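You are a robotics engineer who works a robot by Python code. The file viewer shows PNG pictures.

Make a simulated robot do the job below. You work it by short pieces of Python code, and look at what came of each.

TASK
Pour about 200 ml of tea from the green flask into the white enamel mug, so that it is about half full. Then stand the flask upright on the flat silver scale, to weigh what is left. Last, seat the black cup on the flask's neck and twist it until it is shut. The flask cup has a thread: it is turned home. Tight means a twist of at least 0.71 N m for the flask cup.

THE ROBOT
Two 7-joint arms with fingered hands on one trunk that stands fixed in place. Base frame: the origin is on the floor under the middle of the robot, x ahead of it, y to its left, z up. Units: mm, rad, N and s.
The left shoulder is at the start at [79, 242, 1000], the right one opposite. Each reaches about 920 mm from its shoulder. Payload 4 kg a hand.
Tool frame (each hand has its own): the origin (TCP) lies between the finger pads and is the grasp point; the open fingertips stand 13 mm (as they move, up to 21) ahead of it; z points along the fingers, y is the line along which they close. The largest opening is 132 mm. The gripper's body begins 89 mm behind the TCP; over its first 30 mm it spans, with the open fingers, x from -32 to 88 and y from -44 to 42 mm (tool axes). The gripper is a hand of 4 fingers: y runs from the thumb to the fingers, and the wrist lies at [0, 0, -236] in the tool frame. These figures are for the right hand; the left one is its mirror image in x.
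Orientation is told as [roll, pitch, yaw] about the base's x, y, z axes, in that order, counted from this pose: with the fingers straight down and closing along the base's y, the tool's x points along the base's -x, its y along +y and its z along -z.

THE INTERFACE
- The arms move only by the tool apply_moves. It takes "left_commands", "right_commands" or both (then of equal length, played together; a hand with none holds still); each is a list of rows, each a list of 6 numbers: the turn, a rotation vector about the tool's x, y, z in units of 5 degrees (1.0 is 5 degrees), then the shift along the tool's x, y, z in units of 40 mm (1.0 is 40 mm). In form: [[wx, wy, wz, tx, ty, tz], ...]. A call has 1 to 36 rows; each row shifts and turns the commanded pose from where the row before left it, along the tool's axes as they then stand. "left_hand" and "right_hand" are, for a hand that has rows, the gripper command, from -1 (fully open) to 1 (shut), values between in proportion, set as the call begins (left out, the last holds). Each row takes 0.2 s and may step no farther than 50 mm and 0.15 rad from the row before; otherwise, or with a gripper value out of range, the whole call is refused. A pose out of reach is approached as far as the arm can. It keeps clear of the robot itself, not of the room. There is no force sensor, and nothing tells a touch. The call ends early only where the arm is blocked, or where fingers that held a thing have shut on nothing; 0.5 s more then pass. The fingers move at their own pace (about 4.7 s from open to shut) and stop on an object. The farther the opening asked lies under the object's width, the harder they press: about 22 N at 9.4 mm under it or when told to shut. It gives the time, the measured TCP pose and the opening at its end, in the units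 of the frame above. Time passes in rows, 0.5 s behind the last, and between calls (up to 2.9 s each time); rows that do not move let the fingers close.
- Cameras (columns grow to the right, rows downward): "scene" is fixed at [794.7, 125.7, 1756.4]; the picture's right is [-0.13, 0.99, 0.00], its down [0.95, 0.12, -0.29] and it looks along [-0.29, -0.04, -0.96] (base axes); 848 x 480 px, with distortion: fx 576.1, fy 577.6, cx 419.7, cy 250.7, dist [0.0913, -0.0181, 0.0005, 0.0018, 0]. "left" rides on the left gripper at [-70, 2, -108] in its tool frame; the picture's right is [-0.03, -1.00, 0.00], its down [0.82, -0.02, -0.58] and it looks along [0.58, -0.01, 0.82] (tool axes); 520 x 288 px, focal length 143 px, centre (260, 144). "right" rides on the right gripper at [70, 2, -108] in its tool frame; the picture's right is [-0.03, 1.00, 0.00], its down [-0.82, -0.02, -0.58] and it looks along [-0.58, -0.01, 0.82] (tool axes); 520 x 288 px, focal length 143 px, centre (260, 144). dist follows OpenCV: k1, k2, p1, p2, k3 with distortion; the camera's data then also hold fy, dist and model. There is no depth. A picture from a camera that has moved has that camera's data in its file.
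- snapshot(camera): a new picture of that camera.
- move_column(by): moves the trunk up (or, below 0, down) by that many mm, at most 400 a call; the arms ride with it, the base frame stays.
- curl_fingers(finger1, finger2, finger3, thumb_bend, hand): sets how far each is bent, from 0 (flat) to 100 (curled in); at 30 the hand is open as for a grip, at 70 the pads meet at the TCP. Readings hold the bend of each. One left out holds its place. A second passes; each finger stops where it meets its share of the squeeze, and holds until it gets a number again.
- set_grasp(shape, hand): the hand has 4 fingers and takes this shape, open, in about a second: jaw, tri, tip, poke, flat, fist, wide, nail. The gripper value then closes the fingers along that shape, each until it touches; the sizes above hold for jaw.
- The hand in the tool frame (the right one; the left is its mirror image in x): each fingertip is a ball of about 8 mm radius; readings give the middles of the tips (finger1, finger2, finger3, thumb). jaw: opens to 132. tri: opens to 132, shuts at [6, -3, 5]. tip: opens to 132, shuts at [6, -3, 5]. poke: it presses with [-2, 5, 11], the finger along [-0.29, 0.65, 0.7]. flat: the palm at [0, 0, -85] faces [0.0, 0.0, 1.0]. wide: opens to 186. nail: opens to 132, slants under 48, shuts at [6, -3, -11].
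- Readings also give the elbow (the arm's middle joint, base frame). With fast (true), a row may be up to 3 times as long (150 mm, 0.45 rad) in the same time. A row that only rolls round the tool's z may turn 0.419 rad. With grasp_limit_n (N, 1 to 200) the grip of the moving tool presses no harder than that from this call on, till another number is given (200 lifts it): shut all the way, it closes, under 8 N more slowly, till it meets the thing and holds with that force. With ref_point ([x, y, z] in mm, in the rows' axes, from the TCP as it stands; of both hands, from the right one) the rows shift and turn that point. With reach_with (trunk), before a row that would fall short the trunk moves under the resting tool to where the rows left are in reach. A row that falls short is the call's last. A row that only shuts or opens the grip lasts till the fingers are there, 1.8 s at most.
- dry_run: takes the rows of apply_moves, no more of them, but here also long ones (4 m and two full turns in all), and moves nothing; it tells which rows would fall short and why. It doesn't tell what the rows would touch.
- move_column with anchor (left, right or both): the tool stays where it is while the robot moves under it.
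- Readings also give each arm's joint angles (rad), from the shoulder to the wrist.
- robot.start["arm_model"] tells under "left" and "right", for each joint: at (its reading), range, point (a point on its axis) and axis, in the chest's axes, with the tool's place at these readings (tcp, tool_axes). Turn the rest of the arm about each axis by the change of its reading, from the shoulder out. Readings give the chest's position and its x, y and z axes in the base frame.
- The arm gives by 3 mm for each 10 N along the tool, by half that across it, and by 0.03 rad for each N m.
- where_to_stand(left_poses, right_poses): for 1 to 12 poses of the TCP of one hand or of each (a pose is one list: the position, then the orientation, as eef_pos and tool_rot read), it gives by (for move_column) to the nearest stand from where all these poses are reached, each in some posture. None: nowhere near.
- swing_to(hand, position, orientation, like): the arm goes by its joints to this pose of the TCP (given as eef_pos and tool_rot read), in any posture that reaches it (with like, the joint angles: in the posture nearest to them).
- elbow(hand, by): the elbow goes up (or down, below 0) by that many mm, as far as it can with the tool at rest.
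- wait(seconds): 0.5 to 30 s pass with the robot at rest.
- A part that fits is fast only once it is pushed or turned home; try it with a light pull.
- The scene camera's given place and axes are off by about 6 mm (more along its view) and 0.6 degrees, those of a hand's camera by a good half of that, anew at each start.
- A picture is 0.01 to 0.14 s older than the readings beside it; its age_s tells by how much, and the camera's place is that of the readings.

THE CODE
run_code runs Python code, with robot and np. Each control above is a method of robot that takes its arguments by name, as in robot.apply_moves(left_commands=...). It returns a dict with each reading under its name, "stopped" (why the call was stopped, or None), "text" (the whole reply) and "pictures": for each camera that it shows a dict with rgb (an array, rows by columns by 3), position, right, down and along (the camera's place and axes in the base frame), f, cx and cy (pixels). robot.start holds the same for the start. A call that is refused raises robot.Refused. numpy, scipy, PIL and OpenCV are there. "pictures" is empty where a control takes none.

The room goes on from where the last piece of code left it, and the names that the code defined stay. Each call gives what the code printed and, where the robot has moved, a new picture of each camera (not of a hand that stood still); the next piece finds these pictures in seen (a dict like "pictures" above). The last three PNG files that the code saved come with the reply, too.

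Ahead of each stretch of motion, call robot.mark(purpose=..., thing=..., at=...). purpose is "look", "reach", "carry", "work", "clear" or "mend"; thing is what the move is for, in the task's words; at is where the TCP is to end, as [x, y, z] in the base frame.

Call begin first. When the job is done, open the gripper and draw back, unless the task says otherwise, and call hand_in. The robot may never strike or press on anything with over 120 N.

Request:
begin()

```text
The code runs in /workdir/runs/start0.
t: 0.0
left_eef_pos: [468.8, 275.5, 1195.5]
left_tool_rot: [-0.001, 0.002, -0.001]
left_gripper_width: 131.7
left_shape: jaw
left_bend: [30.0, 30.0, 30.0, 30.0]
left_fingertips: [[-17.8, 73.6, 5.4], [17.6, 74.4, 5.0], [17.8, -73.6, 5.7], [-17.1, -73.9, 5.2]]
left_joint angles: [2.953, 0.593, -2.135, 1.274, -0.75, 2.011, -0.976]
left_elbow: [217.8, 419.8, 1278.4]
right_eef_pos: [523.8, -144.4, 1150.4]
right_tool_rot: [0.0, 0.001, -0.001]
right_gripper_width: 131.7
right_shape: jaw
right_bend: [30.0, 30.0, 30.0, 30.0]
right_fingertips: [[17.7, 74.2, 5.1], [-18.1, 73.5, 5.4], [-17.8, -74.2, 4.7], [17.6, -73.8, 5.5]]
right_joint angles: [2.573, 0.403, -1.667, 1.19, 2.182, -2.011, -0.677]
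right_elbow: [325.1, -355.2, 1233.9]
trunk travel left (down, up): [-230.0, 525.0]
chest position: [60.3, 0.8, 1002.3]
chest axes: [[0.9732, -0.0002, -0.2299], [0.0002, 1.0, 0.0], [0.2299, 0.0, 0.9732]]
at 0 s; pictures: scene, right, left
```

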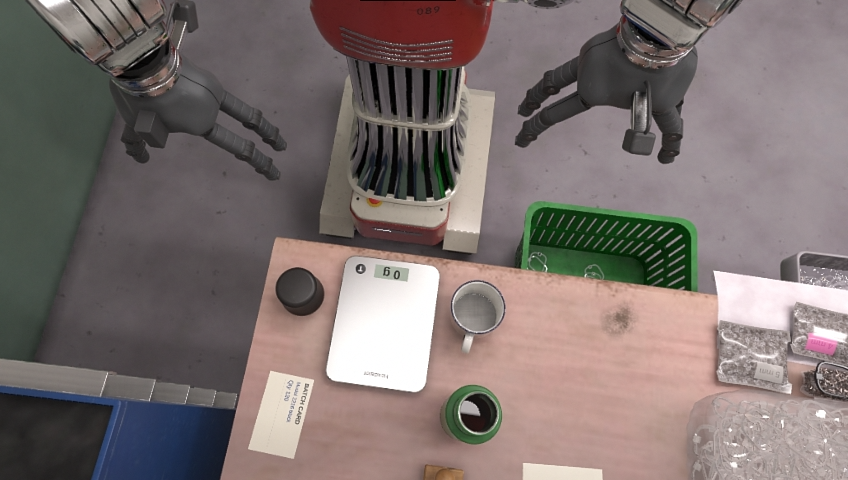

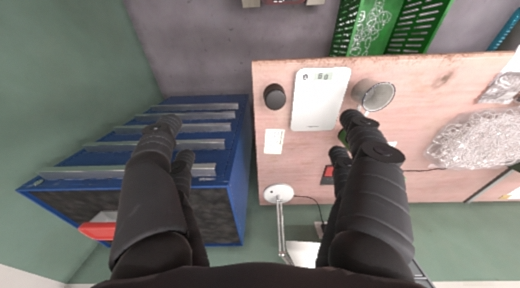

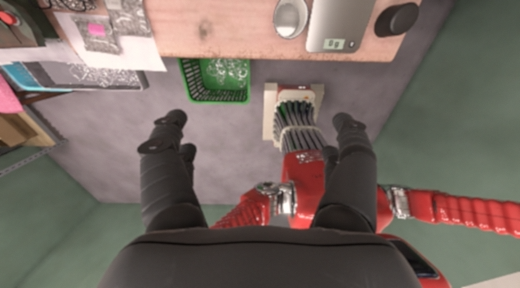

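```python
import cv2, pprint
from PIL import Image
S=robot.start
print(S.keys())
for k,v in S['pictures'].items():
    print(k,{a:b for a,b in v.items() if a!='rgb'})
pprint.pprint(S['arm_model'])
def crop(p,box,s,name):
    im=Image.fromarray(p['rgb']).crop(box)
    im=im.resize((im.width*s,im.height*s),Image.BICUBIC); im.save(name)
crop(S['pictures']['scene'],(260,230,540,480),4,'a.png')
crop(S['pictures']['right'],(240,40,420,210),6,'b.png')
crop(S['pictures']['left'],(250,0,450,100),6,'c.png')
```

```text
dict_keys(['stopped', 'text', 't', 'left_eef_pos', 'left_tool_rot', 'left_gripper_width', 'left_shape', 'left_bend', 'left_fingertips', 'left_joint angles', 'left_elbow', 'right_eef_pos', 'right_tool_rot', 'right_gripper_width', 'right_shape', 'right_bend', 'right_fingertips', 'right_joint angles', 'right_elbow', 'trunk travel left (down, up)', 'chest position', 'chest axes', 'pictures', 'arm_model'])
scene {'position': array([ 794.7,  125.7, 1756.4]), 'right': array([-0.1279,  0.9918,  0.    ]), 'down': array([ 0.9491,  0.1224, -0.2903]), 'along': array([-0.2879, -0.0371, -0.9569]), 'f': 576.1, 'cx': 419.7, 'cy': 250.7, 'fy': 577.6, 'dist': array([ 0.0913, -0.0181,  0.0005,  0.0018,  0.    ]), 'model': 'radial', 'age_s': 0.031}
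right {'position': array([ 452. , -143.2, 1258.6]), 'right': array([ 2.450e-02,  9.997e-01, -2.000e-04]), 'down': array([ 0.8161, -0.0199,  0.5776]), 'along': array([ 0.5774, -0.0143, -0.8164]), 'f': 142.6, 'cx': 260.0, 'cy': 144.0, 'age_s': 0.035}
left {'position': array([ 538.4,  277.9, 1302.1]), 'right': array([ 2.520e-02, -9.997e-01,  6.000e-04]), 'down': array([-0.8156, -0.0202,  0.5783]), 'along': array([-0.5781, -0.0151, -0.8158]), 'f': 142.6, 'cx': 260.0, 'cy': 144.0, 'age_s': 0.036}
{'left': {'at': [2.95345,
                 0.59376,
                 -2.13419,
                 1.27479,
                 -0.75032,
                 2.01114,
                 -0.97564],
          'axis': [[0.0, -1.0, 0.0],
                   [-0.9826, 0.0, 0.186],
                   [-0.1541, -0.5594, -0.8144],
                   [0.7751, 0.4427, -0.4508],
                   [-0.631, 0.5071, -0.5871],
                   [0.5456, 0.8281, 0.1288],
                   [-0.2299, 0.0002, 0.9732]],
          'point': [[18.7, 170.4, 1.3],
                    [18.7, 242.4, 1.3],
                    [35.0, 301.7, 87.7],
                    [92.1, 418.6, 300.6],
                    [157.0, 388.4, 382.6],
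                    [297.1, 275.9, 512.9],
                    [309.7, 275.9, 459.4]],
          'range': [[-1.15192, 2.96706],
                    [-0.40143, 2.56563],
                    [-2.56563, 2.56563],
                    [0.03491, 2.51327],
                    [-2.86234, 2.86234],
                    [-2.00713, 2.00713],
                    [-3.00197, 3.00197]],
          'slides': [False, False, False, False, False, False, False],
          'tcp': [351.4, 275.8, 282.9],
          'tool_axes': [[-0.9732, 0.0, -0.2299],
                        [0.0001, 1.0, -0.0002],
                        [0.2299, -0.0002, -0.9732]]},
 'right': {'at': [2.57227,
                  0.40352,
                  -1.66696,
                  1.19119,
                  2.18236,
                  -2.01114,
                  -0.67789],
           'axis': [[0.0, -1.0, 0.0],
                    [0.8428, 0.0, -0.5382],
                    [0.495, -0.3926, 0.7752],
                    [-0.8186, 0.0884, 0.5675],
                    [0.454, 0.7047, 0.5452],
                    [0.758, -0.6271, 0.1794],
                    [0.2302, -0.0002, -0.9732]],
           'point': [[18.7, -170.4, 1.3],
                     [18.7, -242.4, 1.3],
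                     [71.2, -284.1, 83.5],
                     [202.7, -353.0, 284.0],
                     [260.9, -301.1, 359.9],
                     [361.7, -144.7, 480.9],
                     [374.4, -144.7, 427.4]],
           'range': [[-1.15192, 2.96706],
                     [-0.40143, 2.56563],
                     [-2.56563, 2.56563],
                     [0.03491, 2.51327],
                     [-2.86234, 2.86234],
                     [-2.00713, 2.00713],
                     [-3.00197, 3.00197]],
           'slides': [False, False, False, False, False, False, False],
           'tcp': [416.1, -144.7, 250.9],
           'tool_axes': [[-0.9732, -0.0001, -0.2302],
                         [0.0, 1.0, -0.0002],
                         [0.2302, -0.0002, -0.9732]]}}
at 0 s; pictures: a.png, b.png, c.png
```

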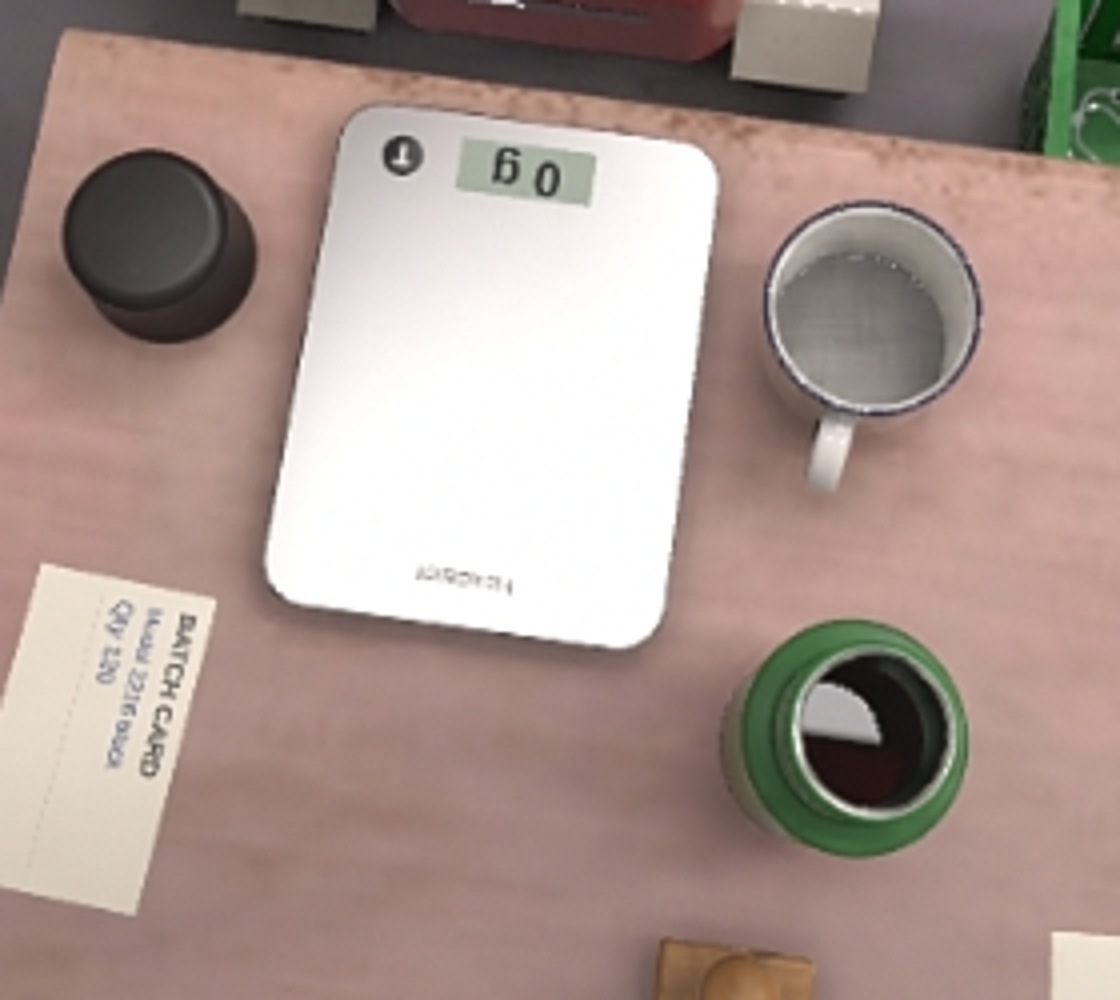

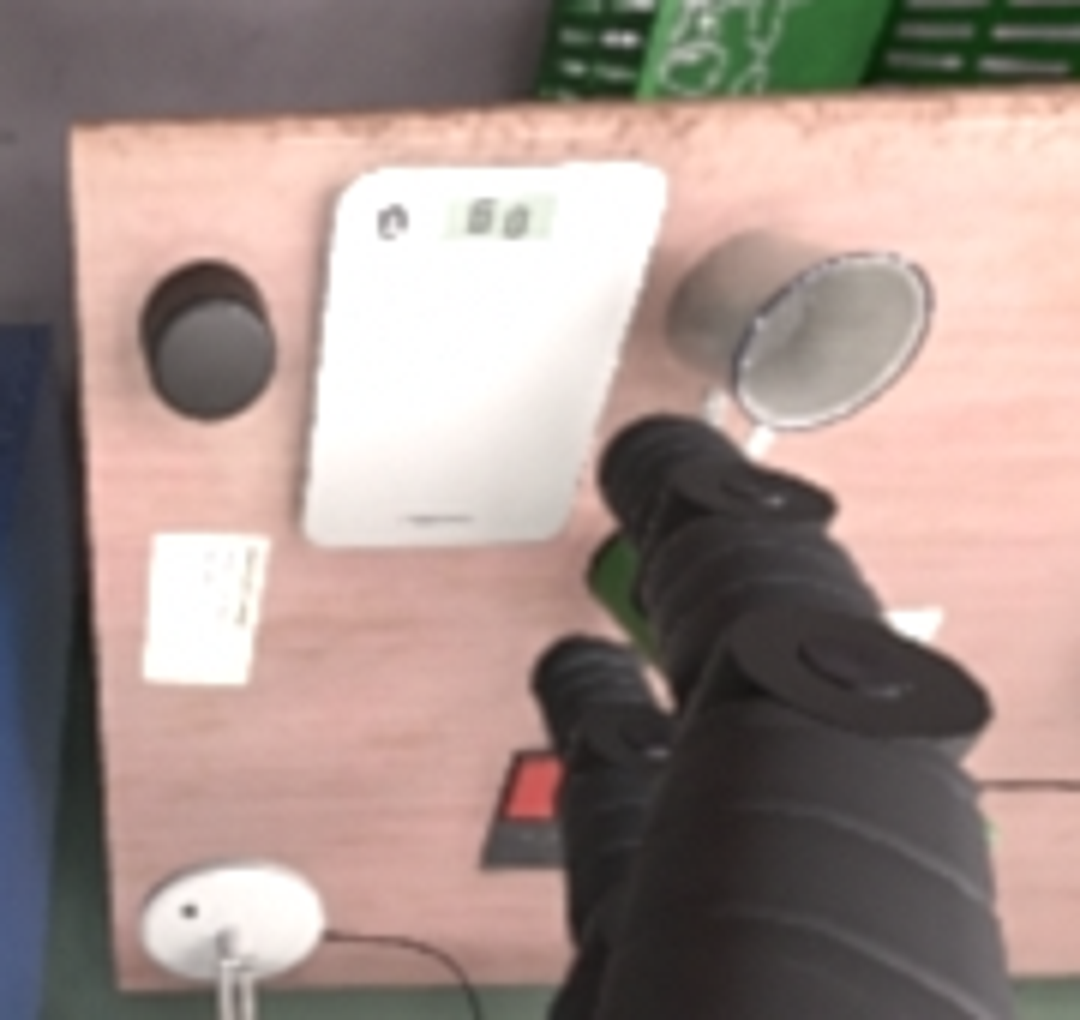

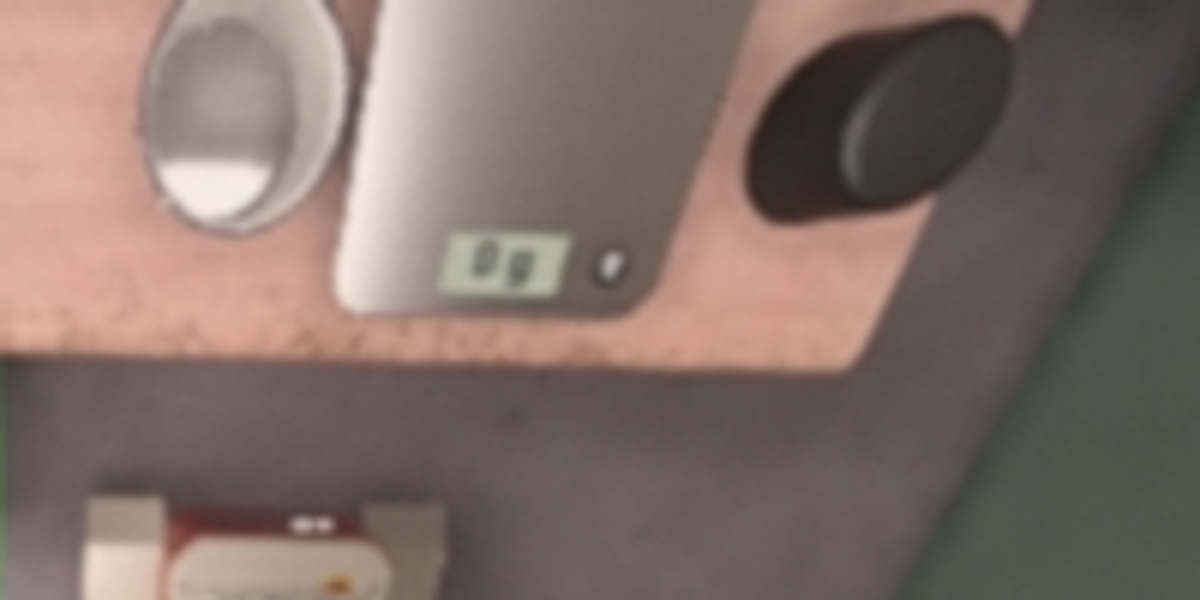

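```python
from scipy.spatial.transform import Rotation as Rot
from scipy.optimize import least_squares
np.set_printoptions(precision=3,suppress=True,linewidth=160)
def ray(p,uv):
    u,v=uv
    x=(u-p['cx'])/p['f']; y=(v-p['cy'])/p.get('fy',p['f'])
    if 'dist' in p:
        q=cv2.undistortPoints(np.array([[[x,y]]],float),np.eye(3),np.array(p['dist'],float))[0,0]; x,y=q
    d=x*np.array(p['right'])+y*np.array(p['down'])+np.array(p['along'])
    return np.array(p['position'],float),d/np.linalg.norm(d)
def proj(p,X):
    X=np.atleast_2d(X)-np.array(p['position'])
    z=X@np.array(p['along']); x=X@np.array(p['right'])/z; y=X@np.array(p['down'])/z
    if 'dist' in p:
        k1,k2,p1,p2,k3=p['dist']; r2=x*x+y*y; k=1+k1*r2+k2*r2**2+k3*r2**3
        x,y=x*k+2*p1*x*y+p2*(r2+2*x*x), y*k+p1*(r2+2*y*y)+2*p2*x*y
    return np.c_[p['cx']+p['f']*x,p['cy']+p.get('fy',p['f'])*y]
def tri(*obs):
    A=np.zeros((3,3));b=np.zeros(3);R=[]
    for p,uv in obs:
        o,d=ray(p,uv);M=np.eye(3)-np.outer(d,d);A+=M;b+=M@o;R.append((M,o))
    X=np.linalg.solve(A,b)
    return X,[round(float(np.linalg.norm(M@(X-o))),1) for M,o in R]
def onz(p,uv,z):
    o,d=ray(p,uv);return o+d*(z-o[2])/d[2]
P0=S['pictures'];sc,ri,le=P0['scene'],P0['right'],P0['left']
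A=lambda u,v:(sc,(260+u/4,230+v/4)); B=lambda u,v:(ri,(240+u/6,40+v/6)); C=lambda u,v:(le,(250+u/6,v/6))
print('corner',tri(A(66,30),B(72,127),C(852,374)))
print('button',tri(A(403,155),B(393,221),C(610,266)))
print('disp',tri(A(526,172),B(499,217),C(505,265)))
print('cuptop',tri(A(144,229),B(214,357),C(928,110)))
print('mugtop',tri(A(873,308),B(833,341)))
print('card',tri(A(42,563),B(154,534)),tri(A(216,598),B(269,537)),tri(A(135,914),B(247,684)))
print('logo',tri(A(464,580),B(440,519)))
```

```text
corner (array([ 497.666, -172.903,  747.098]), [4.8, 3.6, 1.9])
button (array([542.791,  -5.955, 769.975]), [6.1, 3.7, 2.8])
disp (array([542.481,  48.728, 770.881]), [6.1, 3.8, 2.7])
cuptop (array([ 599.716, -101.792,  809.489]), [6.9, 4.6, 2.9])
mugtop (array([594.423, 199.779, 834.374]), [6.1, 6.1])
card (array([ 734.47 , -131.485,  759.809]), [4.5, 4.5]) (array([738.895, -55.635, 760.68 ]), [5.4, 5.4]) (array([863.373, -63.493, 762.861]), [6.0, 6.0])
logo (array([719.04 ,  48.039, 778.397]), [6.0, 6.0])
at 0 s; pictures: none, as the robot has not moved
```

```python
R0=np.diag([-1.,1,-1])
def rpy2R(r): return Rot.from_euler('xyz',r).as_matrix()@R0
def R2rpy(R): return Rot.from_matrix(R@R0.T).as_euler('xyz')
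def pose(r,h): return np.array(r[h+'_eef_pos'],float),rpy2R(r[h+'_tool_rot'])
def tips(r,h):
    p,R=pose(r,h);return p+np.array(r[h+'_fingertips'])@R.T
def view(p,box,s,name,pts=(),curves=(),gain=1.0,gamma=1.0):
    im=Image.fromarray(p['rgb']).crop(box)
    im=np.array(im.resize((im.width*s,im.height*s),Image.BICUBIC))
    im=np.clip(255*(im/255.*gain)**gamma,0,255).astype(np.uint8).copy()
    cols=[(255,0,0),(0,255,255),(255,255,0),(255,0,255),(0,255,0),(0,0,255)]
    for X in pts:
        u=(proj(p,X)[0]-box[:2])*s; cv2.circle(im,(int(u[0]),int(u[1])),3,(255,0,0),-1)
    for i,c in enumerate(curves):
        u=(proj(p,c)-box[:2])*s
        for q in u:
            if np.all(np.abs(q)<5000): cv2.circle(im,(int(q[0]),int(q[1])),1,cols[i%6],-1)
    if name: Image.fromarray(im).save(name)
    return im
def circ(c,r,n=60,ax=(0,0,1)):
    ax=np.array(ax,float);ax/=np.linalg.norm(ax)
    a=np.cross(ax,[0.3,0.9,0.1]);a/=np.linalg.norm(a);b=np.cross(ax,a)
    t=np.linspace(0,2*np.pi,n,endpoint=False);return np.array(c)+r*(np.outer(np.cos(t),a)+np.outer(np.sin(t),b))
def ball(p,c,r=8): return circ(c,r,30,np.array(c)-p['position'])
view(sc,(100,80,300,200),6,'a.png',tips(S,'right'),[ball(sc,t) for t in tips(S,'right')],gamma=0.7)
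view(sc,(500,60,700,180),6,'b.png',tips(S,'left'),[ball(sc,t) for t in tips(S,'left')],gamma=0.7)
a=view(ri,(110,90,410,200),4,None,tips(S,'right'),[ball(ri,t) for t in tips(S,'right')],gamma=0.6)
b=view(le,(110,90,410,200),4,None,tips(S,'left'),[ball(le,t) for t in tips(S,'left')],gamma=0.6)
Image.fromarray(np.vstack([a,b])).save('c.png')
```

```text
at 0 s; pictures: a.png, b.png, c.png
```

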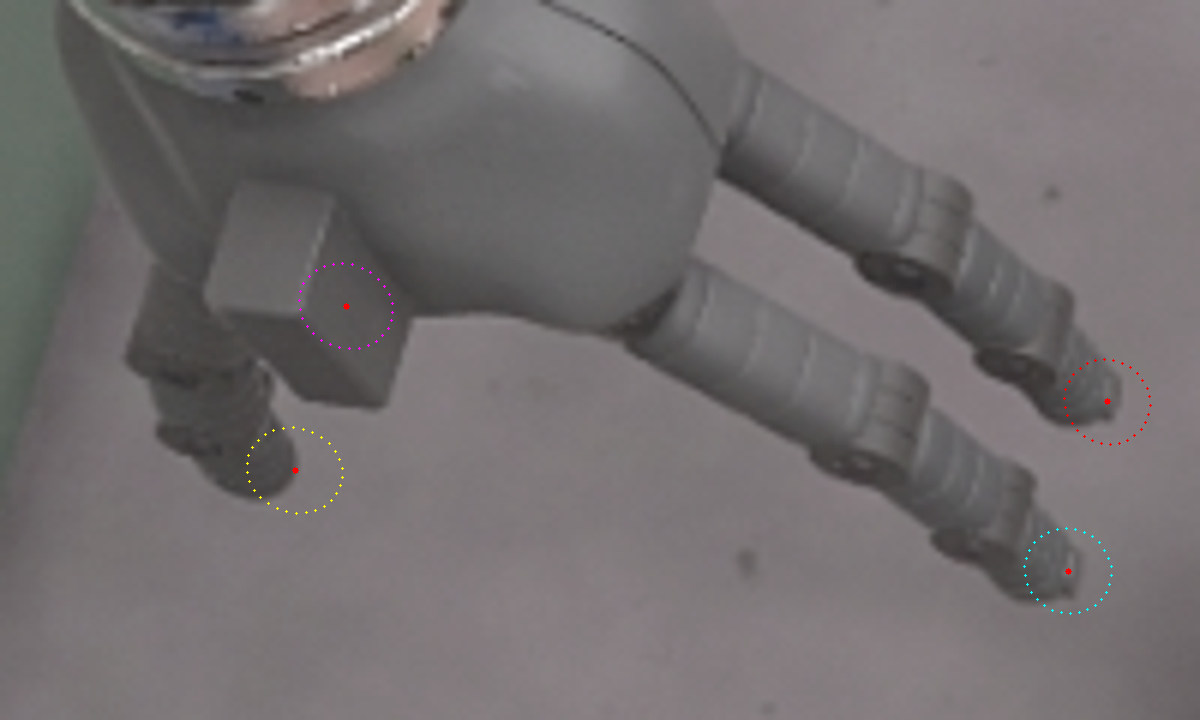

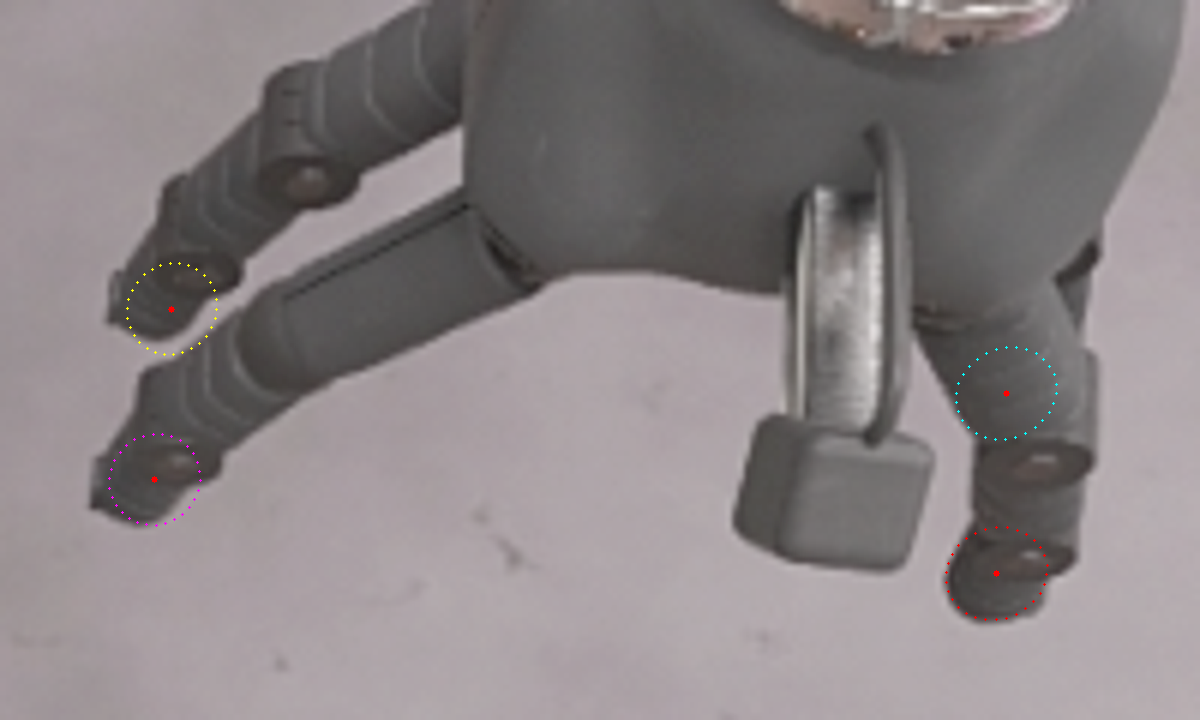

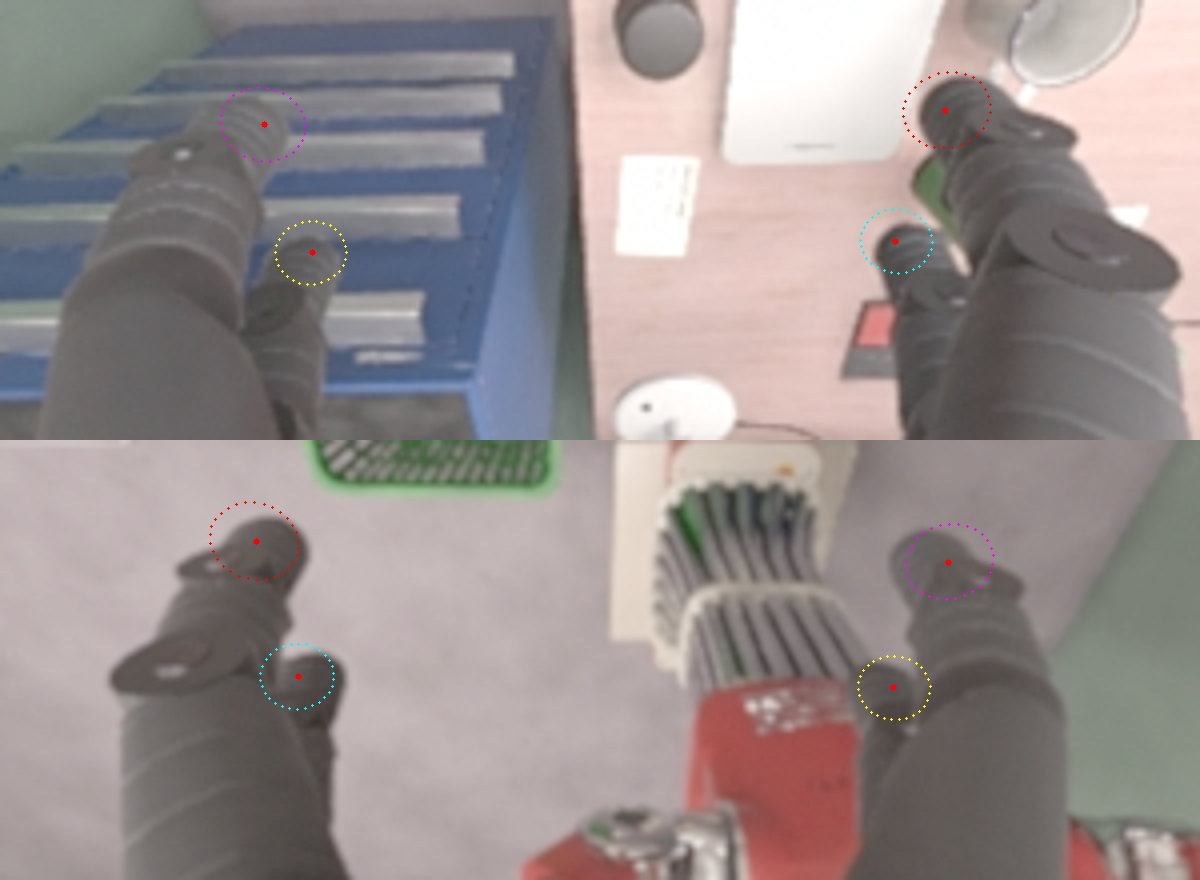

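```python
def corr(p,c):
    q=dict(p);M=np.array([p['right'],p['down'],p['along']]).T
    U,_,Vt=np.linalg.svd(M);M=U@Vt
    q['position']=np.array(p['position'])+M@c[:3]
    M2=M@Rot.from_rotvec(c[3:]).as_matrix()
    q['right'],q['down'],q['along']=M2.T
    return q
TR,TL=tips(S,'right'),tips(S,'left')
known=[('scene',sc,TR[0],(100+1079/6,80+385/6),1.2),('scene',sc,TR[1],(100+1038/6,80+561/6),1.2),('scene',sc,TR[2],(100+253/6,80+455/6),1.2),
('scene',sc,TL[2],(500+157/6,60+296/6),1.2),('scene',sc,TL[3],(500+138/6,60+480/6),1.2),('scene',sc,TL[0],(500+994/6,60+578/6),1.2),
('right',ri,TR[0],(110+961/4,90+115/4),1.5),('right',ri,TR[1],(110+910/4,90+254/4),1.5),('right',ri,TR[2],(110+305/4,90+267/4),1.5),('right',ri,TR[3],(110+247/4,90+133/4),1.5),
('left',le,TL[0],(110+267/4,90+(555-440)/4),1.5),('left',le,TL[1],(110+310/4,90+(683-440)/4),1.5),('left',le,TL[2],(110+882/4,90+(692-440)/4),1.5),('left',le,TL[3],(110+932/4,90+(566-440)/4),1.5)]
a=lambda u,v:('scene',)+A(u,v); b=lambda u,v:('right',)+B(u,v); c=lambda u,v:('left',)+C(u,v)
# name: (obs, level)
common={'corner':([a(64,29),b(72,127),c(854,374)],'t'),'button':([a(403,155),b(393,221),c(610,266)],'s'),'disp':([a(526,172),b(499,217),c(505,265)],'s'),
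'cuptop':([a(144,229),b(214,357),c(928,110)],None),'card1':([a(42,563),b(154,534)],'t'),'card2':([a(216,598),b(269,537)],'t'),'card3':([a(135,914),b(247,684)],'t'),'logo':([a(464,580),b(440,519)],'s')}
cams=['scene','right','left']
def bundle():
    names=list(common)
    X0=np.array([tri(*[o[1:] for o in common[n][0]])[0] for n in names])
    def res(x):
        cc={k:x[6*i:6*i+6] for i,k in enumerate(cams)};zt,zs=x[18:20];X=x[20:].reshape(-1,3);r=[]
        for k in cams:
            s=1 if k=='scene' else .55
            r+=list(cc[k]/(s*np.array([4,4,8,.007,.007,.007])))
        for k,p,Xk,uv,sg in known: r+=list((proj(corr(p,cc[k]),Xk)[0]-uv)/sg)
        for n,Xn in zip(names,X):
            for k,p,uv in common[n][0]: r+=list((proj(corr(p,cc[k]),Xn)[0]-uv)/0.4)
            if common[n][1]=='t': r.append((Xn[2]-zt)/.5)
            if common[n][1]=='s': r.append((Xn[2]-zs)/.5)
        return np.array(r)
    o=least_squares(res,np.r_[np.zeros(18),750,770,X0.ravel()],x_scale='jac')
    cov=np.linalg.inv(o.jac.T@o.jac);sd=np.sqrt(np.diag(cov))
    print('cost',2*o.cost,len(o.fun)-len(o.x));print(o.x[:18].reshape(3,6)*[1,1,1,57.3,57.3,57.3]);print('zt,zs',o.x[18:20],sd[18:20])
    for n,X,s in zip(names,o.x[20:].reshape(-1,3),sd[20:].reshape(-1,3)):print(n,X,s)
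    return {k:o.x[6*i:6*i+6] for i,k in enumerate(cams)}
CC=bundle()
crop(sc,(425,365,520,460),11,'a.png')
view(sc,(435,265,520,360),11,'b.png')
view(sc,(260,255,340,330),12,'c.png',gamma=.6)
```

```text
cost 35.725935782165735 49
[[ 1.958  3.134  7.176  0.269  0.228 -0.34 ]
 [ 0.198 -2.243  5.965 -0.077 -0.171  0.128]
 [ 0.684 -1.184 -4.096 -0.094 -0.096  0.224]]
zt,zs [754.825 771.948] [3.233 2.909]
corner [ 499.075 -168.658  754.676] [1.302 1.514 3.251]
button [542.967  -4.941 771.952] [1.184 1.117 2.917]
disp [542.938  49.459 771.9  ] [1.185 1.073 2.916]
cuptop [599.493 -99.769 813.805] [1.135 1.184 2.834]
card1 [ 733.101 -128.209  754.843] [1.491 1.422 3.251]
card2 [737.95  -53.168 754.858] [1.478 1.262 3.25 ]
card3 [862.268 -61.395 754.924] [1.802 1.373 3.255]
logo [718.58   50.165 771.992] [1.4   1.133 2.932]
at 0 s; pictures: a.png, b.png, c.png
```

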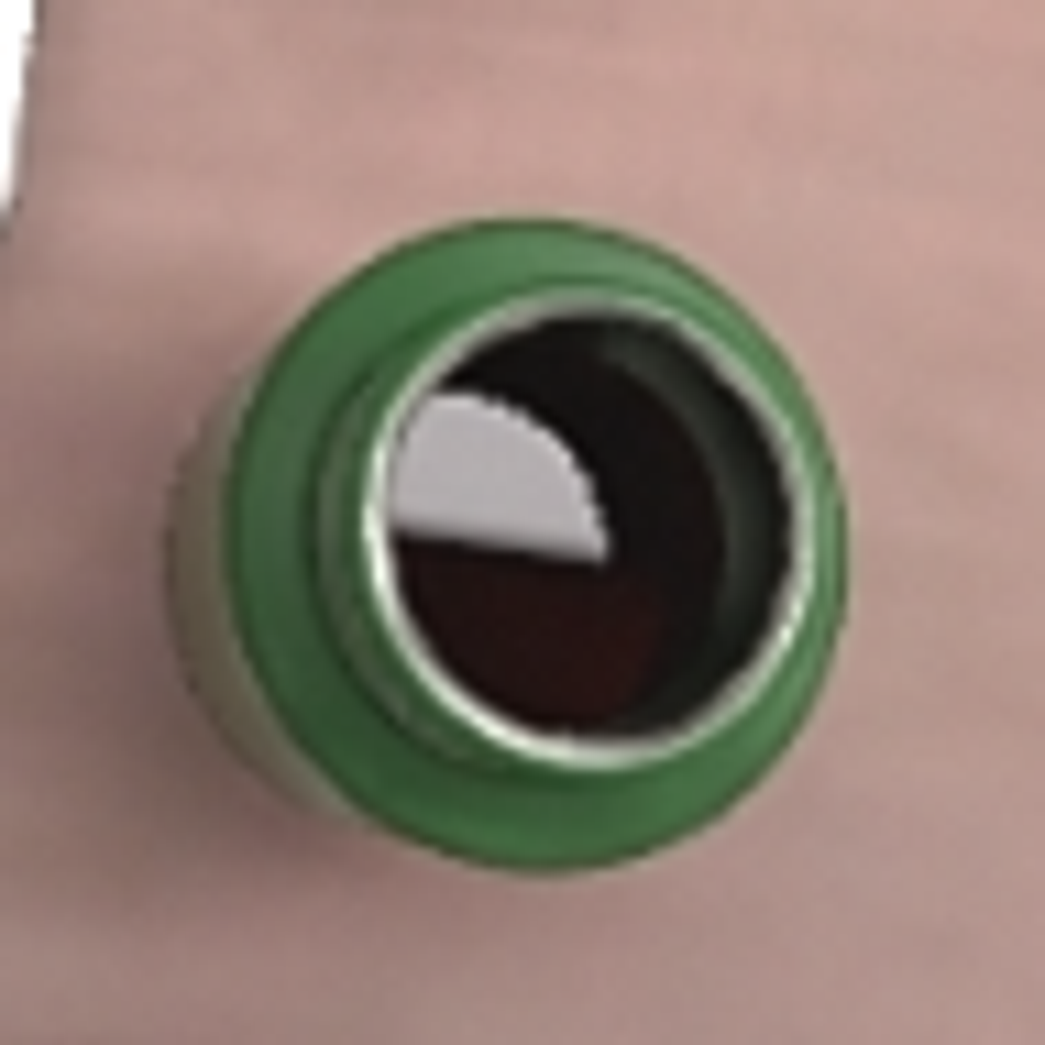

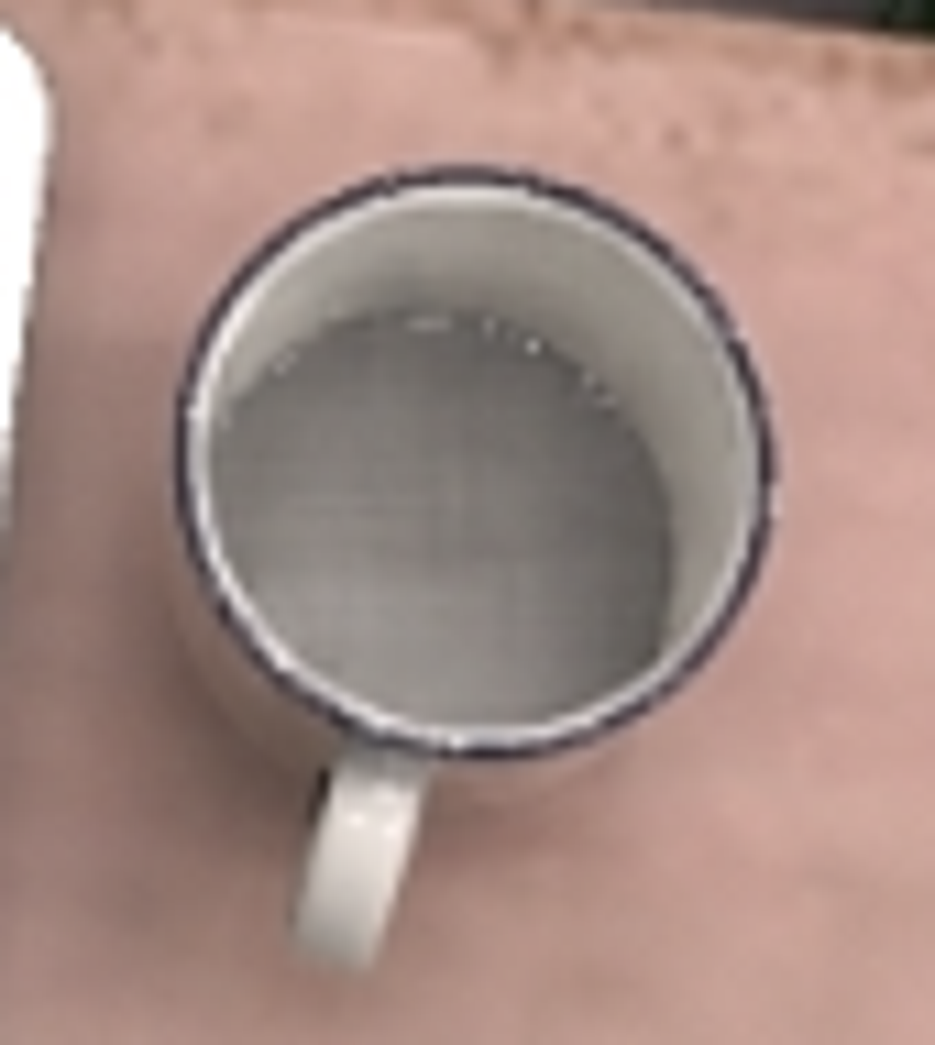

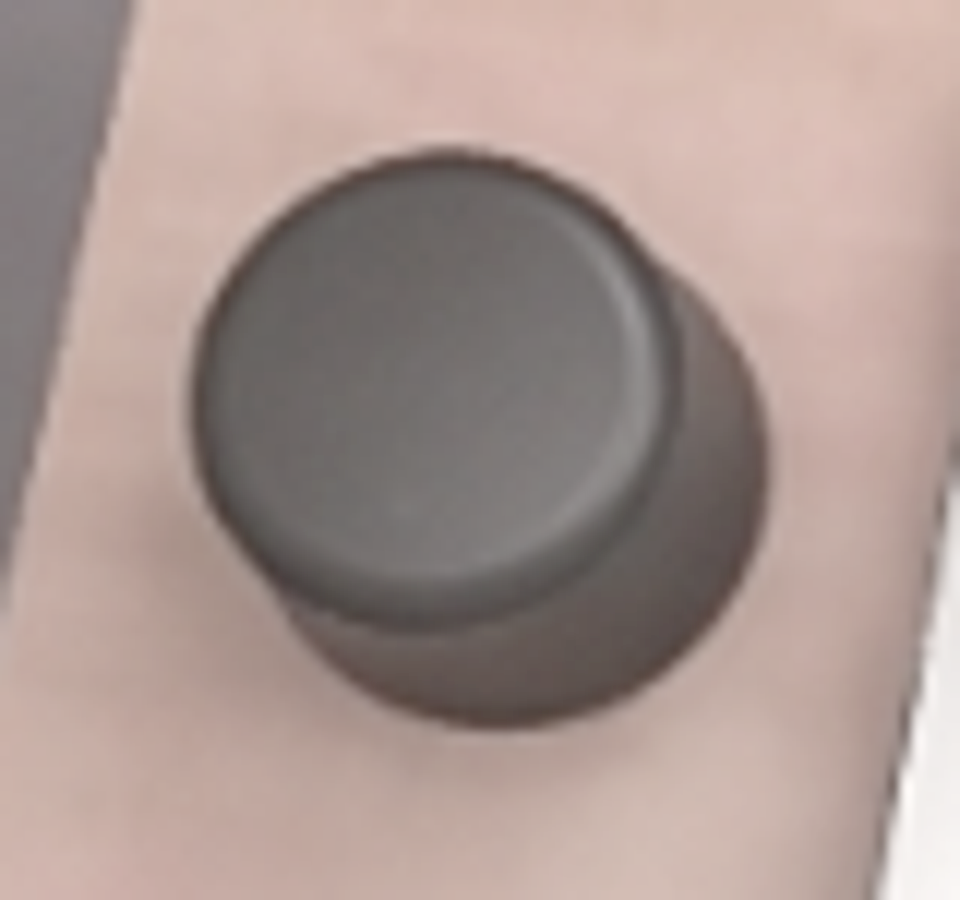

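```python
scc,ric,lec=[corr(P0[k],CC[k]) for k in cams]
def fitc(p,uvs,z):
    X=np.array([onz(p,uv,z) for uv in uvs])[:,:2]
    o=least_squares(lambda x:np.linalg.norm(X-x[:2],axis=1)-x[2],np.r_[X.mean(0),30]);return o.x
def px(l,x0,y0,s): return [(x0+u/s,y0+v/s) for u,v in l]
rim=px([(362,530),(595,288),(820,530),(590,775),(425,365),(760,365),(755,700),(430,700)],425,365,11)
rimin=px([(388,530),(595,312),(795,530),(590,740)],425,365,11)
sh=px([(222,545),(530,214),(850,545),(540,873),(310,315),(760,315),(765,775),(315,778)],425,365,11)
base=px([(163,560),(180,465),(230,390),(190,690),(250,770),(320,820)],425,365,11)
nb=px([(310,540),(350,400),(430,310),(350,680),(430,755)],425,365,11)
print('base',fitc(scc,base,755))
for z in (880,900,920,940,960,980): print(z,'rim',fitc(scc,rim,z),fitc(scc,rimin,z)[2],'sh',fitc(scc,sh,z),'nb',fitc(scc,nb,z))
mr=px([(172,460),(470,165),(777,465),(480,760),(262,252),(688,252),(690,672),(262,672)],435,265,11)
mrr=px([(880,253),(932,300),(890,385),(785,430),(735,380),(770,305)],240,40,6)
mrl=px([(143,110),(170,200),(230,237),(310,195),(350,90),(330,10)],250,0,6)
for z in (825,830,835,840): print(z,fitc(scc,mr,z),fitc(ric,mrr,z),fitc(lec,mrl,z))
mb=px([(230,420),(330,325),(440,308),(560,350),(640,440),(672,540),(660,630)],435,265,11)
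print('mug floor',fitc(scc,mb,758))
ct=px([(190,400),(445,146),(684,370),(420,636),(262,222),(610,210),(605,565),(255,565)],260,255,12)
cb=px([(770,470),(500,732),(700,650),(740,350),(350,685)],260,255,12)
print('cup',fitc(scc,ct,811),fitc(scc,cb,755))
print('scale',[onz(scc,A(*q)[1],772) for q in [(345,98),(724,145),(660,655),(260,600)]])
print('flask in right',[onz(ric,B(*q)[1],755) for q in [(588,575),(600,545),(620,530)]])
view(ri,(300,100,420,200),9,'a.png',gamma=1.3)
view(sc,(380,380,848,480),3,'b.png')
view(ri,(240,120,520,288),4,'c.png')
```

```text
base [764.475 200.248  37.546]
880 rim [759.673 213.653  30.047] 26.62600939648925 sh [762.07  206.586  41.002] nb [761.509 209.346  32.285]
900 rim [760.495 211.676  29.355] 26.012947270369608 sh [762.837 204.771  40.058] nb [762.289 207.467  31.541]
920 rim [761.316 209.698  28.663] 25.39988514425002 sh [763.603 202.956  39.114] nb [763.068 205.589  30.798]
940 rim [762.138 207.72   27.972] 24.7868230181305 sh [764.369 201.141  38.17 ] nb [763.847 203.71   30.054]
960 rim [762.96  205.743  27.28 ] 24.17376089201089 sh [765.136 199.326  37.226] nb [764.627 201.832  29.311]
980 rim [763.781 203.765  26.588] 23.560698765891306 sh [765.902 197.511  36.282] nb [765.406 199.953  28.568]
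825 [593.649 201.868  44.518] [597.318 206.185  43.959] [593.618 199.1    43.039]
830 [594.741 201.467  44.277] [595.637 202.1    43.444] [593.077 199.915  42.59 ]
835 [595.833 201.066  44.036] [593.956 198.015  42.93 ] [592.537 200.73   42.142]
840 [596.925 200.665  43.795] [592.275 193.93   42.416] [591.996 201.545  41.693]
mug floor [593.229 202.103  37.545]
cup [ 598.483 -100.105   34.376] [599.032 -99.443  37.034]
scale [array([520.377, -34.488, 772.   ]), array([519.308, 134.168, 772.   ]), array([737.492, 134.165, 772.   ]), array([737.396, -32.099, 772.   ])]
flask in right [array([773.985, 167.75 , 755.   ]), array([750.38 , 168.954, 755.   ]), array([739.238, 178.774, 755.   ])]
at 0 s; pictures: a.png, b.png, c.png
```

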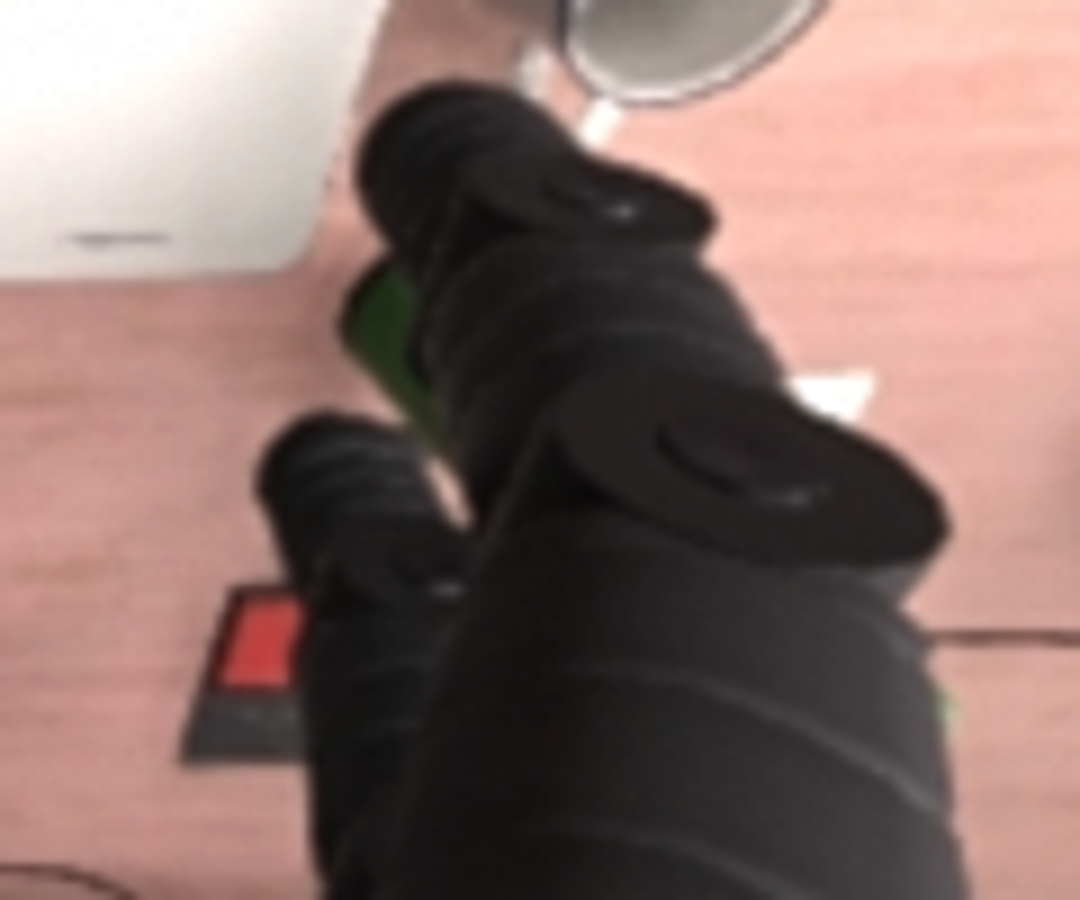

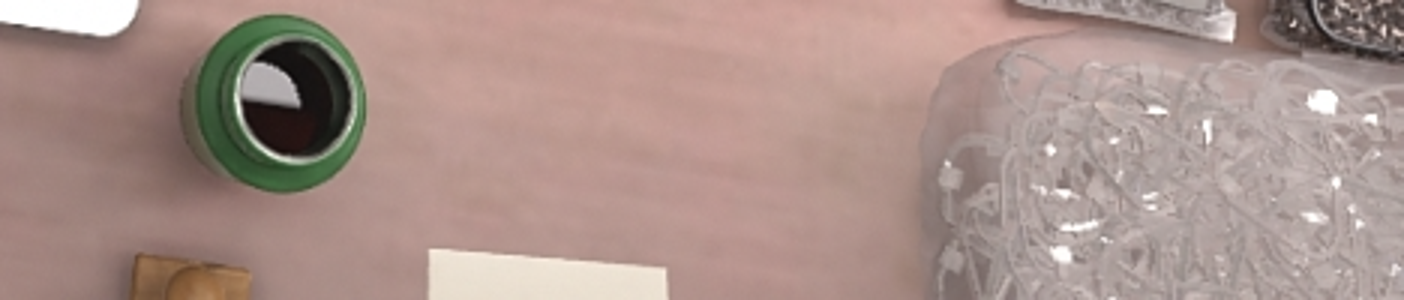

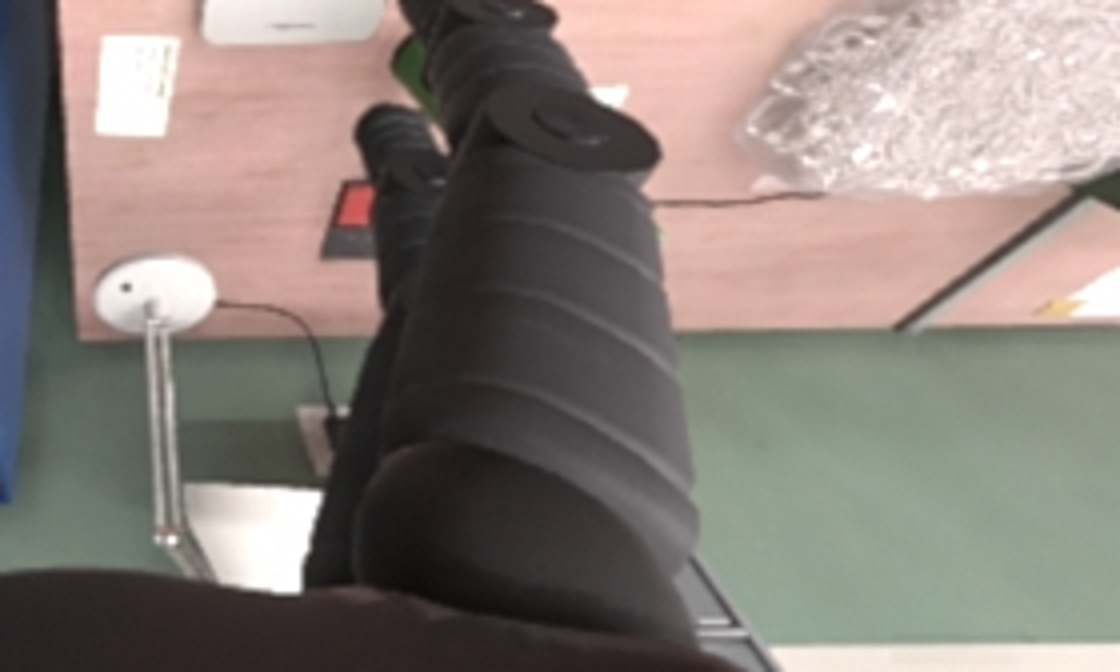

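```python
from scipy.spatial.transform import Slerp
from scipy.interpolate import CubicSpline, PchipInterpolator
def onx(p,uv,x):
    o,d=ray(p,uv);return o+d*(x-o[0])/d[0]
pr,Rr=pose(S,'right');pl,Rl=pose(S,'left')
for q in [(645,318),(850,462),(965,545)]:
    print(Rr.T@(onx(scc,(100+q[0]/6,80+q[1]/6),pr[0]+27)-pr))
print('handle end',onz(scc,(435+335/11,265+968/11),805),'stamp',onz(scc,(443,467),775),'bag',onz(scc,(688,430),780),onz(scc,(716,380),760))
def Rside(yaw,tilt=0):
    # left hand level, camera up; tilt>0 tips the flask's mouth toward tool -y
    Rb=np.array([[0,0,1],[0,1,0],[-1,0,0.]])
    return Rot.from_euler('z',yaw,degrees=True).as_matrix()@Rot.from_euler('x',tilt,degrees=True).as_matrix()@Rb
def Rdown(yaw): return Rot.from_euler('z',yaw,degrees=True).as_matrix()@R0
def rows_of(start,poses):
    p,R=start;out=[]
    for q,Q in poses:
        out.append(list(np.degrees(Rot.from_matrix(R.T@Q).as_rotvec())/5)+list(R.T@(q-p)/40));p,R=q,Q
    return [[float(v) for v in r] for r in out]
AM=S['arm_model'];CP=np.array(S['chest position']);CA=np.array(S['chest axes']).T
def fk(h,q,CP=CP,CA=CA):
    m=AM[h];R=np.eye(3);t=np.zeros(3);pts=[]
    for i in range(7):
        a=np.array(m['axis'][i]);a=a/np.linalg.norm(a);c=np.array(m['point'][i])
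        pts.append(CP+CA@(R@c+t))
        Ri=Rot.from_rotvec(a*(q[i]-m['at'][i])).as_matrix()
        t=R@(c-Ri@c)+t;R=R@Ri
    return CP+CA@(R@np.array(m['tcp'])+t),CA@R@np.array(m['tool_axes']).T,np.array(pts)
print(fk('left',S['left_joint angles'])[:2])
def ik(h,q0,p,R):
    lo,hi=np.array(AM[h]['range']).T;q0=np.clip(q0,lo+1e-4,hi-1e-4)
    def f(q):
        a,B,_=fk(h,q);return np.r_[(a-p),300*Rot.from_matrix(B.T@R).as_rotvec(),3*(q-q0)]
    o=least_squares(f,q0,bounds=(lo,hi));return o.x,np.linalg.norm(o.fun[:6])
def lin(a,b,n):
    sl=Slerp([0,1],Rot.from_matrix([a[1],b[1]]));return [(a[0]+(b[0]-a[0])*s,sl(s).as_matrix()) for s in np.arange(1,n+1)/n]
V=lambda *a:np.array(a,float)
keys=[(pl,Rl),(V(700,311,930),Rside(-60)),(V(764,200,865),Rside(-60)),(V(764,200,900),Rside(-60)),(V(740,285,860),Rside(-60,85)),(V(730,200,910),Rside(-50)),(V(645,50,882),Rside(-25))]
q=np.array(S['left_joint angles'])
for k0,k1 in zip(keys,keys[1:]):
    for p,R in lin(k0,k1,8): q,e=ik('left',q,p,R)
    print(q,round(e,1),fk('left',q)[2][3])
r=robot.dry_run(left_commands=rows_of(keys[0],keys[1:]));print(r['text'],r.keys())
for yaw in (0,90,120,-90):
    keys2=[(pr,Rr),(V(599,-100,950),Rdown(yaw)),(V(599,-100,795),Rdown(yaw)),(V(599,-100,1080),Rdown(yaw)),(V(645,50,1080),Rdown(yaw)),(V(645,50,1020),Rdown(yaw))]
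    q=np.array(S['right_joint angles'])
    for k0,k1 in zip(keys2,keys2[1:]):
        for p,R in lin(k0,k1,5): q,e=ik('right',q,p,R)
        print(yaw,q,round(e,1),fk('right',q)[2][3])
    print(robot.dry_run(right_commands=rows_of(keys2[0],keys2[1:]))['text'])
```

```text
[-26.87   36.167 -93.421]
[-26.896  55.764 -48.233]
[-26.914  67.969 -18.491]
handle end [667.671 190.719 805.   ] stamp [842.879 176.188 775.   ] bag [733.245 549.508 780.   ] [646.721 603.844 760.   ]
(array([ 467.63 ,  276.463, 1196.673]), array([[-1.   , -0.   , -0.001],
       [-0.   ,  1.   , -0.   ],
       [ 0.001, -0.   , -1.   ]]))
[ 1.209  1.039 -0.849  1.314 -0.417  0.9   -3.002] 0.2 [255.741 536.09  904.733]
[ 1.169  0.695 -0.769  1.148 -0.673  0.825 -3.002] 0.0 [322.136 453.155 848.466]
[ 1.223  0.723 -0.789  1.19  -0.689  0.805 -2.923] 0.0 [324.897 460.702 864.493]
[ 1.655  0.935 -1.762  1.099 -2.829 -0.924 -1.882] 0.0 [310.009 509.609 959.242]
[ 1.871  0.989 -1.924  1.567 -2.358 -0.423 -0.789] 0.0 [ 297.714  522.645 1003.728]
[ 0.457 -0.151 -0.196  2.136 -2.862  0.858 -1.859] 0.2 [186.427 183.783 666.231]
left hand would fall short: row 4, 5, 6 (row 4: joint 7 at its end (1 is at the shoulder); short by 76.0 mm and 1.169 rad; another posture of the arm reaches the last pose; with reach_with the robot looks for a place from which the rows are in reach)
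left fingertips at the last pose, as now bent (base frame): [[680.0, 116.0, 902.0], [680.0, 116.0, 866.0], [618.0, -18.0, 866.0], [618.0, -18.0, 902.0]] dict_keys(['stopped', 'text', 'left hand would fall short', 'left fingertips at the last pose, as now bent (base frame)', 'pictures'])
0 [ 2.278  0.379 -1.783  1.344  2.005 -1.645 -0.637] 0.0 [ 383.678 -344.359 1149.141]
0 [ 2.08   0.418 -1.892  1.499  1.843 -1.39  -0.556] 0.0 [ 403.643 -358.35  1081.837]
0 [ 2.42   0.249 -1.719  1.007  2.082 -1.894 -0.774] 0.0 [ 366.858 -299.209 1198.459]
0 [ 2.336 -0.335 -1.752  0.181  2.024 -1.954 -1.002] 23.4 [ 360.341  -96.608 1159.545]
0 [ 2.248 -0.353 -1.768  0.181  1.999 -1.911 -1.003] 3.3 [ 371.304  -90.976 1132.421]
right hand would fall short: row 4, 5 (row 4: joint 6 at its end (1 is at the shoulder); short by 49.0 mm and 0.0 rad; the last pose is in reach with the trunk moved by 50.0 mm; with reach_with the robot looks for a place from which the rows are in reach)
right fingertips at the last pose, as now bent (base frame): [[626.0, 124.0, 1016.0], [662.0, 124.0, 1016.0], [662.0, -24.0, 1016.0], [626.0, -24.0, 1016.0]]
90 [ 2.163  0.391 -1.597  1.344  1.875 -1.752 -2.165] 0.0 [ 395.76  -347.997 1118.376]
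90 [ 1.954  0.444 -1.705  1.499  1.713 -1.513 -2.1  ] 0.0 [ 407.97  -365.936 1045.73 ]
90 [ 2.335  0.254 -1.54   1.007  1.942 -1.974 -2.304] 0.0 [ 379.754 -300.549 1177.94 ]
90 [ 2.322 -0.334 -1.604  0.181  1.873 -1.967 -2.567] 23.4 [ 360.326  -96.579 1159.545]
90 [ 2.234 -0.352 -1.62   0.181  1.848 -1.925 -2.569] 3.3 [ 371.286  -90.937 1132.417]
right hand would fall short: row 4, 5 (row 4: joint 6 at its end (1 is at the shoulder); short by 47.0 mm and 0.0 rad; the last pose is in reach with the trunk moved by 50.0 mm; with reach_with the robot looks for a place from which the rows are in reach)
right fingertips at the last pose, as now bent (base frame): [[570.0, 32.0, 1016.0], [570.0, 68.0, 1016.0], [718.0, 68.0, 1016.0], [718.0, 32.0, 1016.0]]
120 [ 2.132  0.391 -1.547  1.344  1.84  -1.782 -2.68 ] 0.0 [ 398.802 -348.024 1109.919]
120 [ 1.92   0.447 -1.654  1.499  1.679 -1.547 -2.62 ] 0.0 [ 408.842 -366.92  1035.852]
120 [ 2.312  0.253 -1.492  1.007  1.904 -1.997 -2.818] 0.0 [ 383.085 -300.222 1172.317]
120 [ 2.276 -0.279 -1.299  0.311  1.587 -1.995 -3.002] 24.7 [ 370.086 -115.681 1158.242]
120 [ 2.186 -0.285 -1.323  0.331  1.568 -1.953 -3.002] 4.9 [ 382.683 -113.534 1130.525]
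right hand would fall short: row 4, 5 (row 4: joint 6, 7 at its end (1 is at the shoulder); short by 56.0 mm and 0.0 rad; the last pose is in reach with the trunk moved by 50.0 mm; with reach_with the robot looks for a place from which the rows are in reach)
right fingertips at the last pose, as now bent (base frame): [[589.0, -3.0, 1016.0], [571.0, 28.0, 1016.0], [699.0, 102.0, 1016.0], [717.0, 71.0, 1016.0]]
-90 [ 2.427  0.33  -2.033  1.345  2.194 -1.508  0.854] 0.0 [ 365.384 -330.026 1189.069]
-90 [ 2.24   0.346 -2.143  1.499  2.039 -1.224  0.949] 0.0 [ 394.969 -337.307 1129.072]
-90 [ 2.533  0.219 -1.964  1.008  2.276 -1.793  0.724] 0.0 [ 348.191 -290.498 1225.129]
-90 [ 2.357 -0.341 -1.973  0.181  2.247 -1.936  0.556] 23.3 [ 360.332  -96.598 1159.554]
-90 [ 2.268 -0.359 -1.988  0.181  2.222 -1.893  0.556] 3.2 [ 371.294  -90.963 1132.431]
right hand would fall short: row 4, 5 (row 4: joint 6 at its end (1 is at the shoulder); short by 48.0 mm and 0.0 rad; the last pose is in reach with the trunk moved by 50.0 mm; with reach_with the robot looks for a place from which the rows are in reach)
right fingertips at the last pose, as now bent (base frame): [[718.0, 68.0, 1016.0], [718.0, 32.0, 1016.0], [570.0, 32.0, 1016.0], [570.0, 68.0, 1016.0]]
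at 0 s; pictures: scene
```

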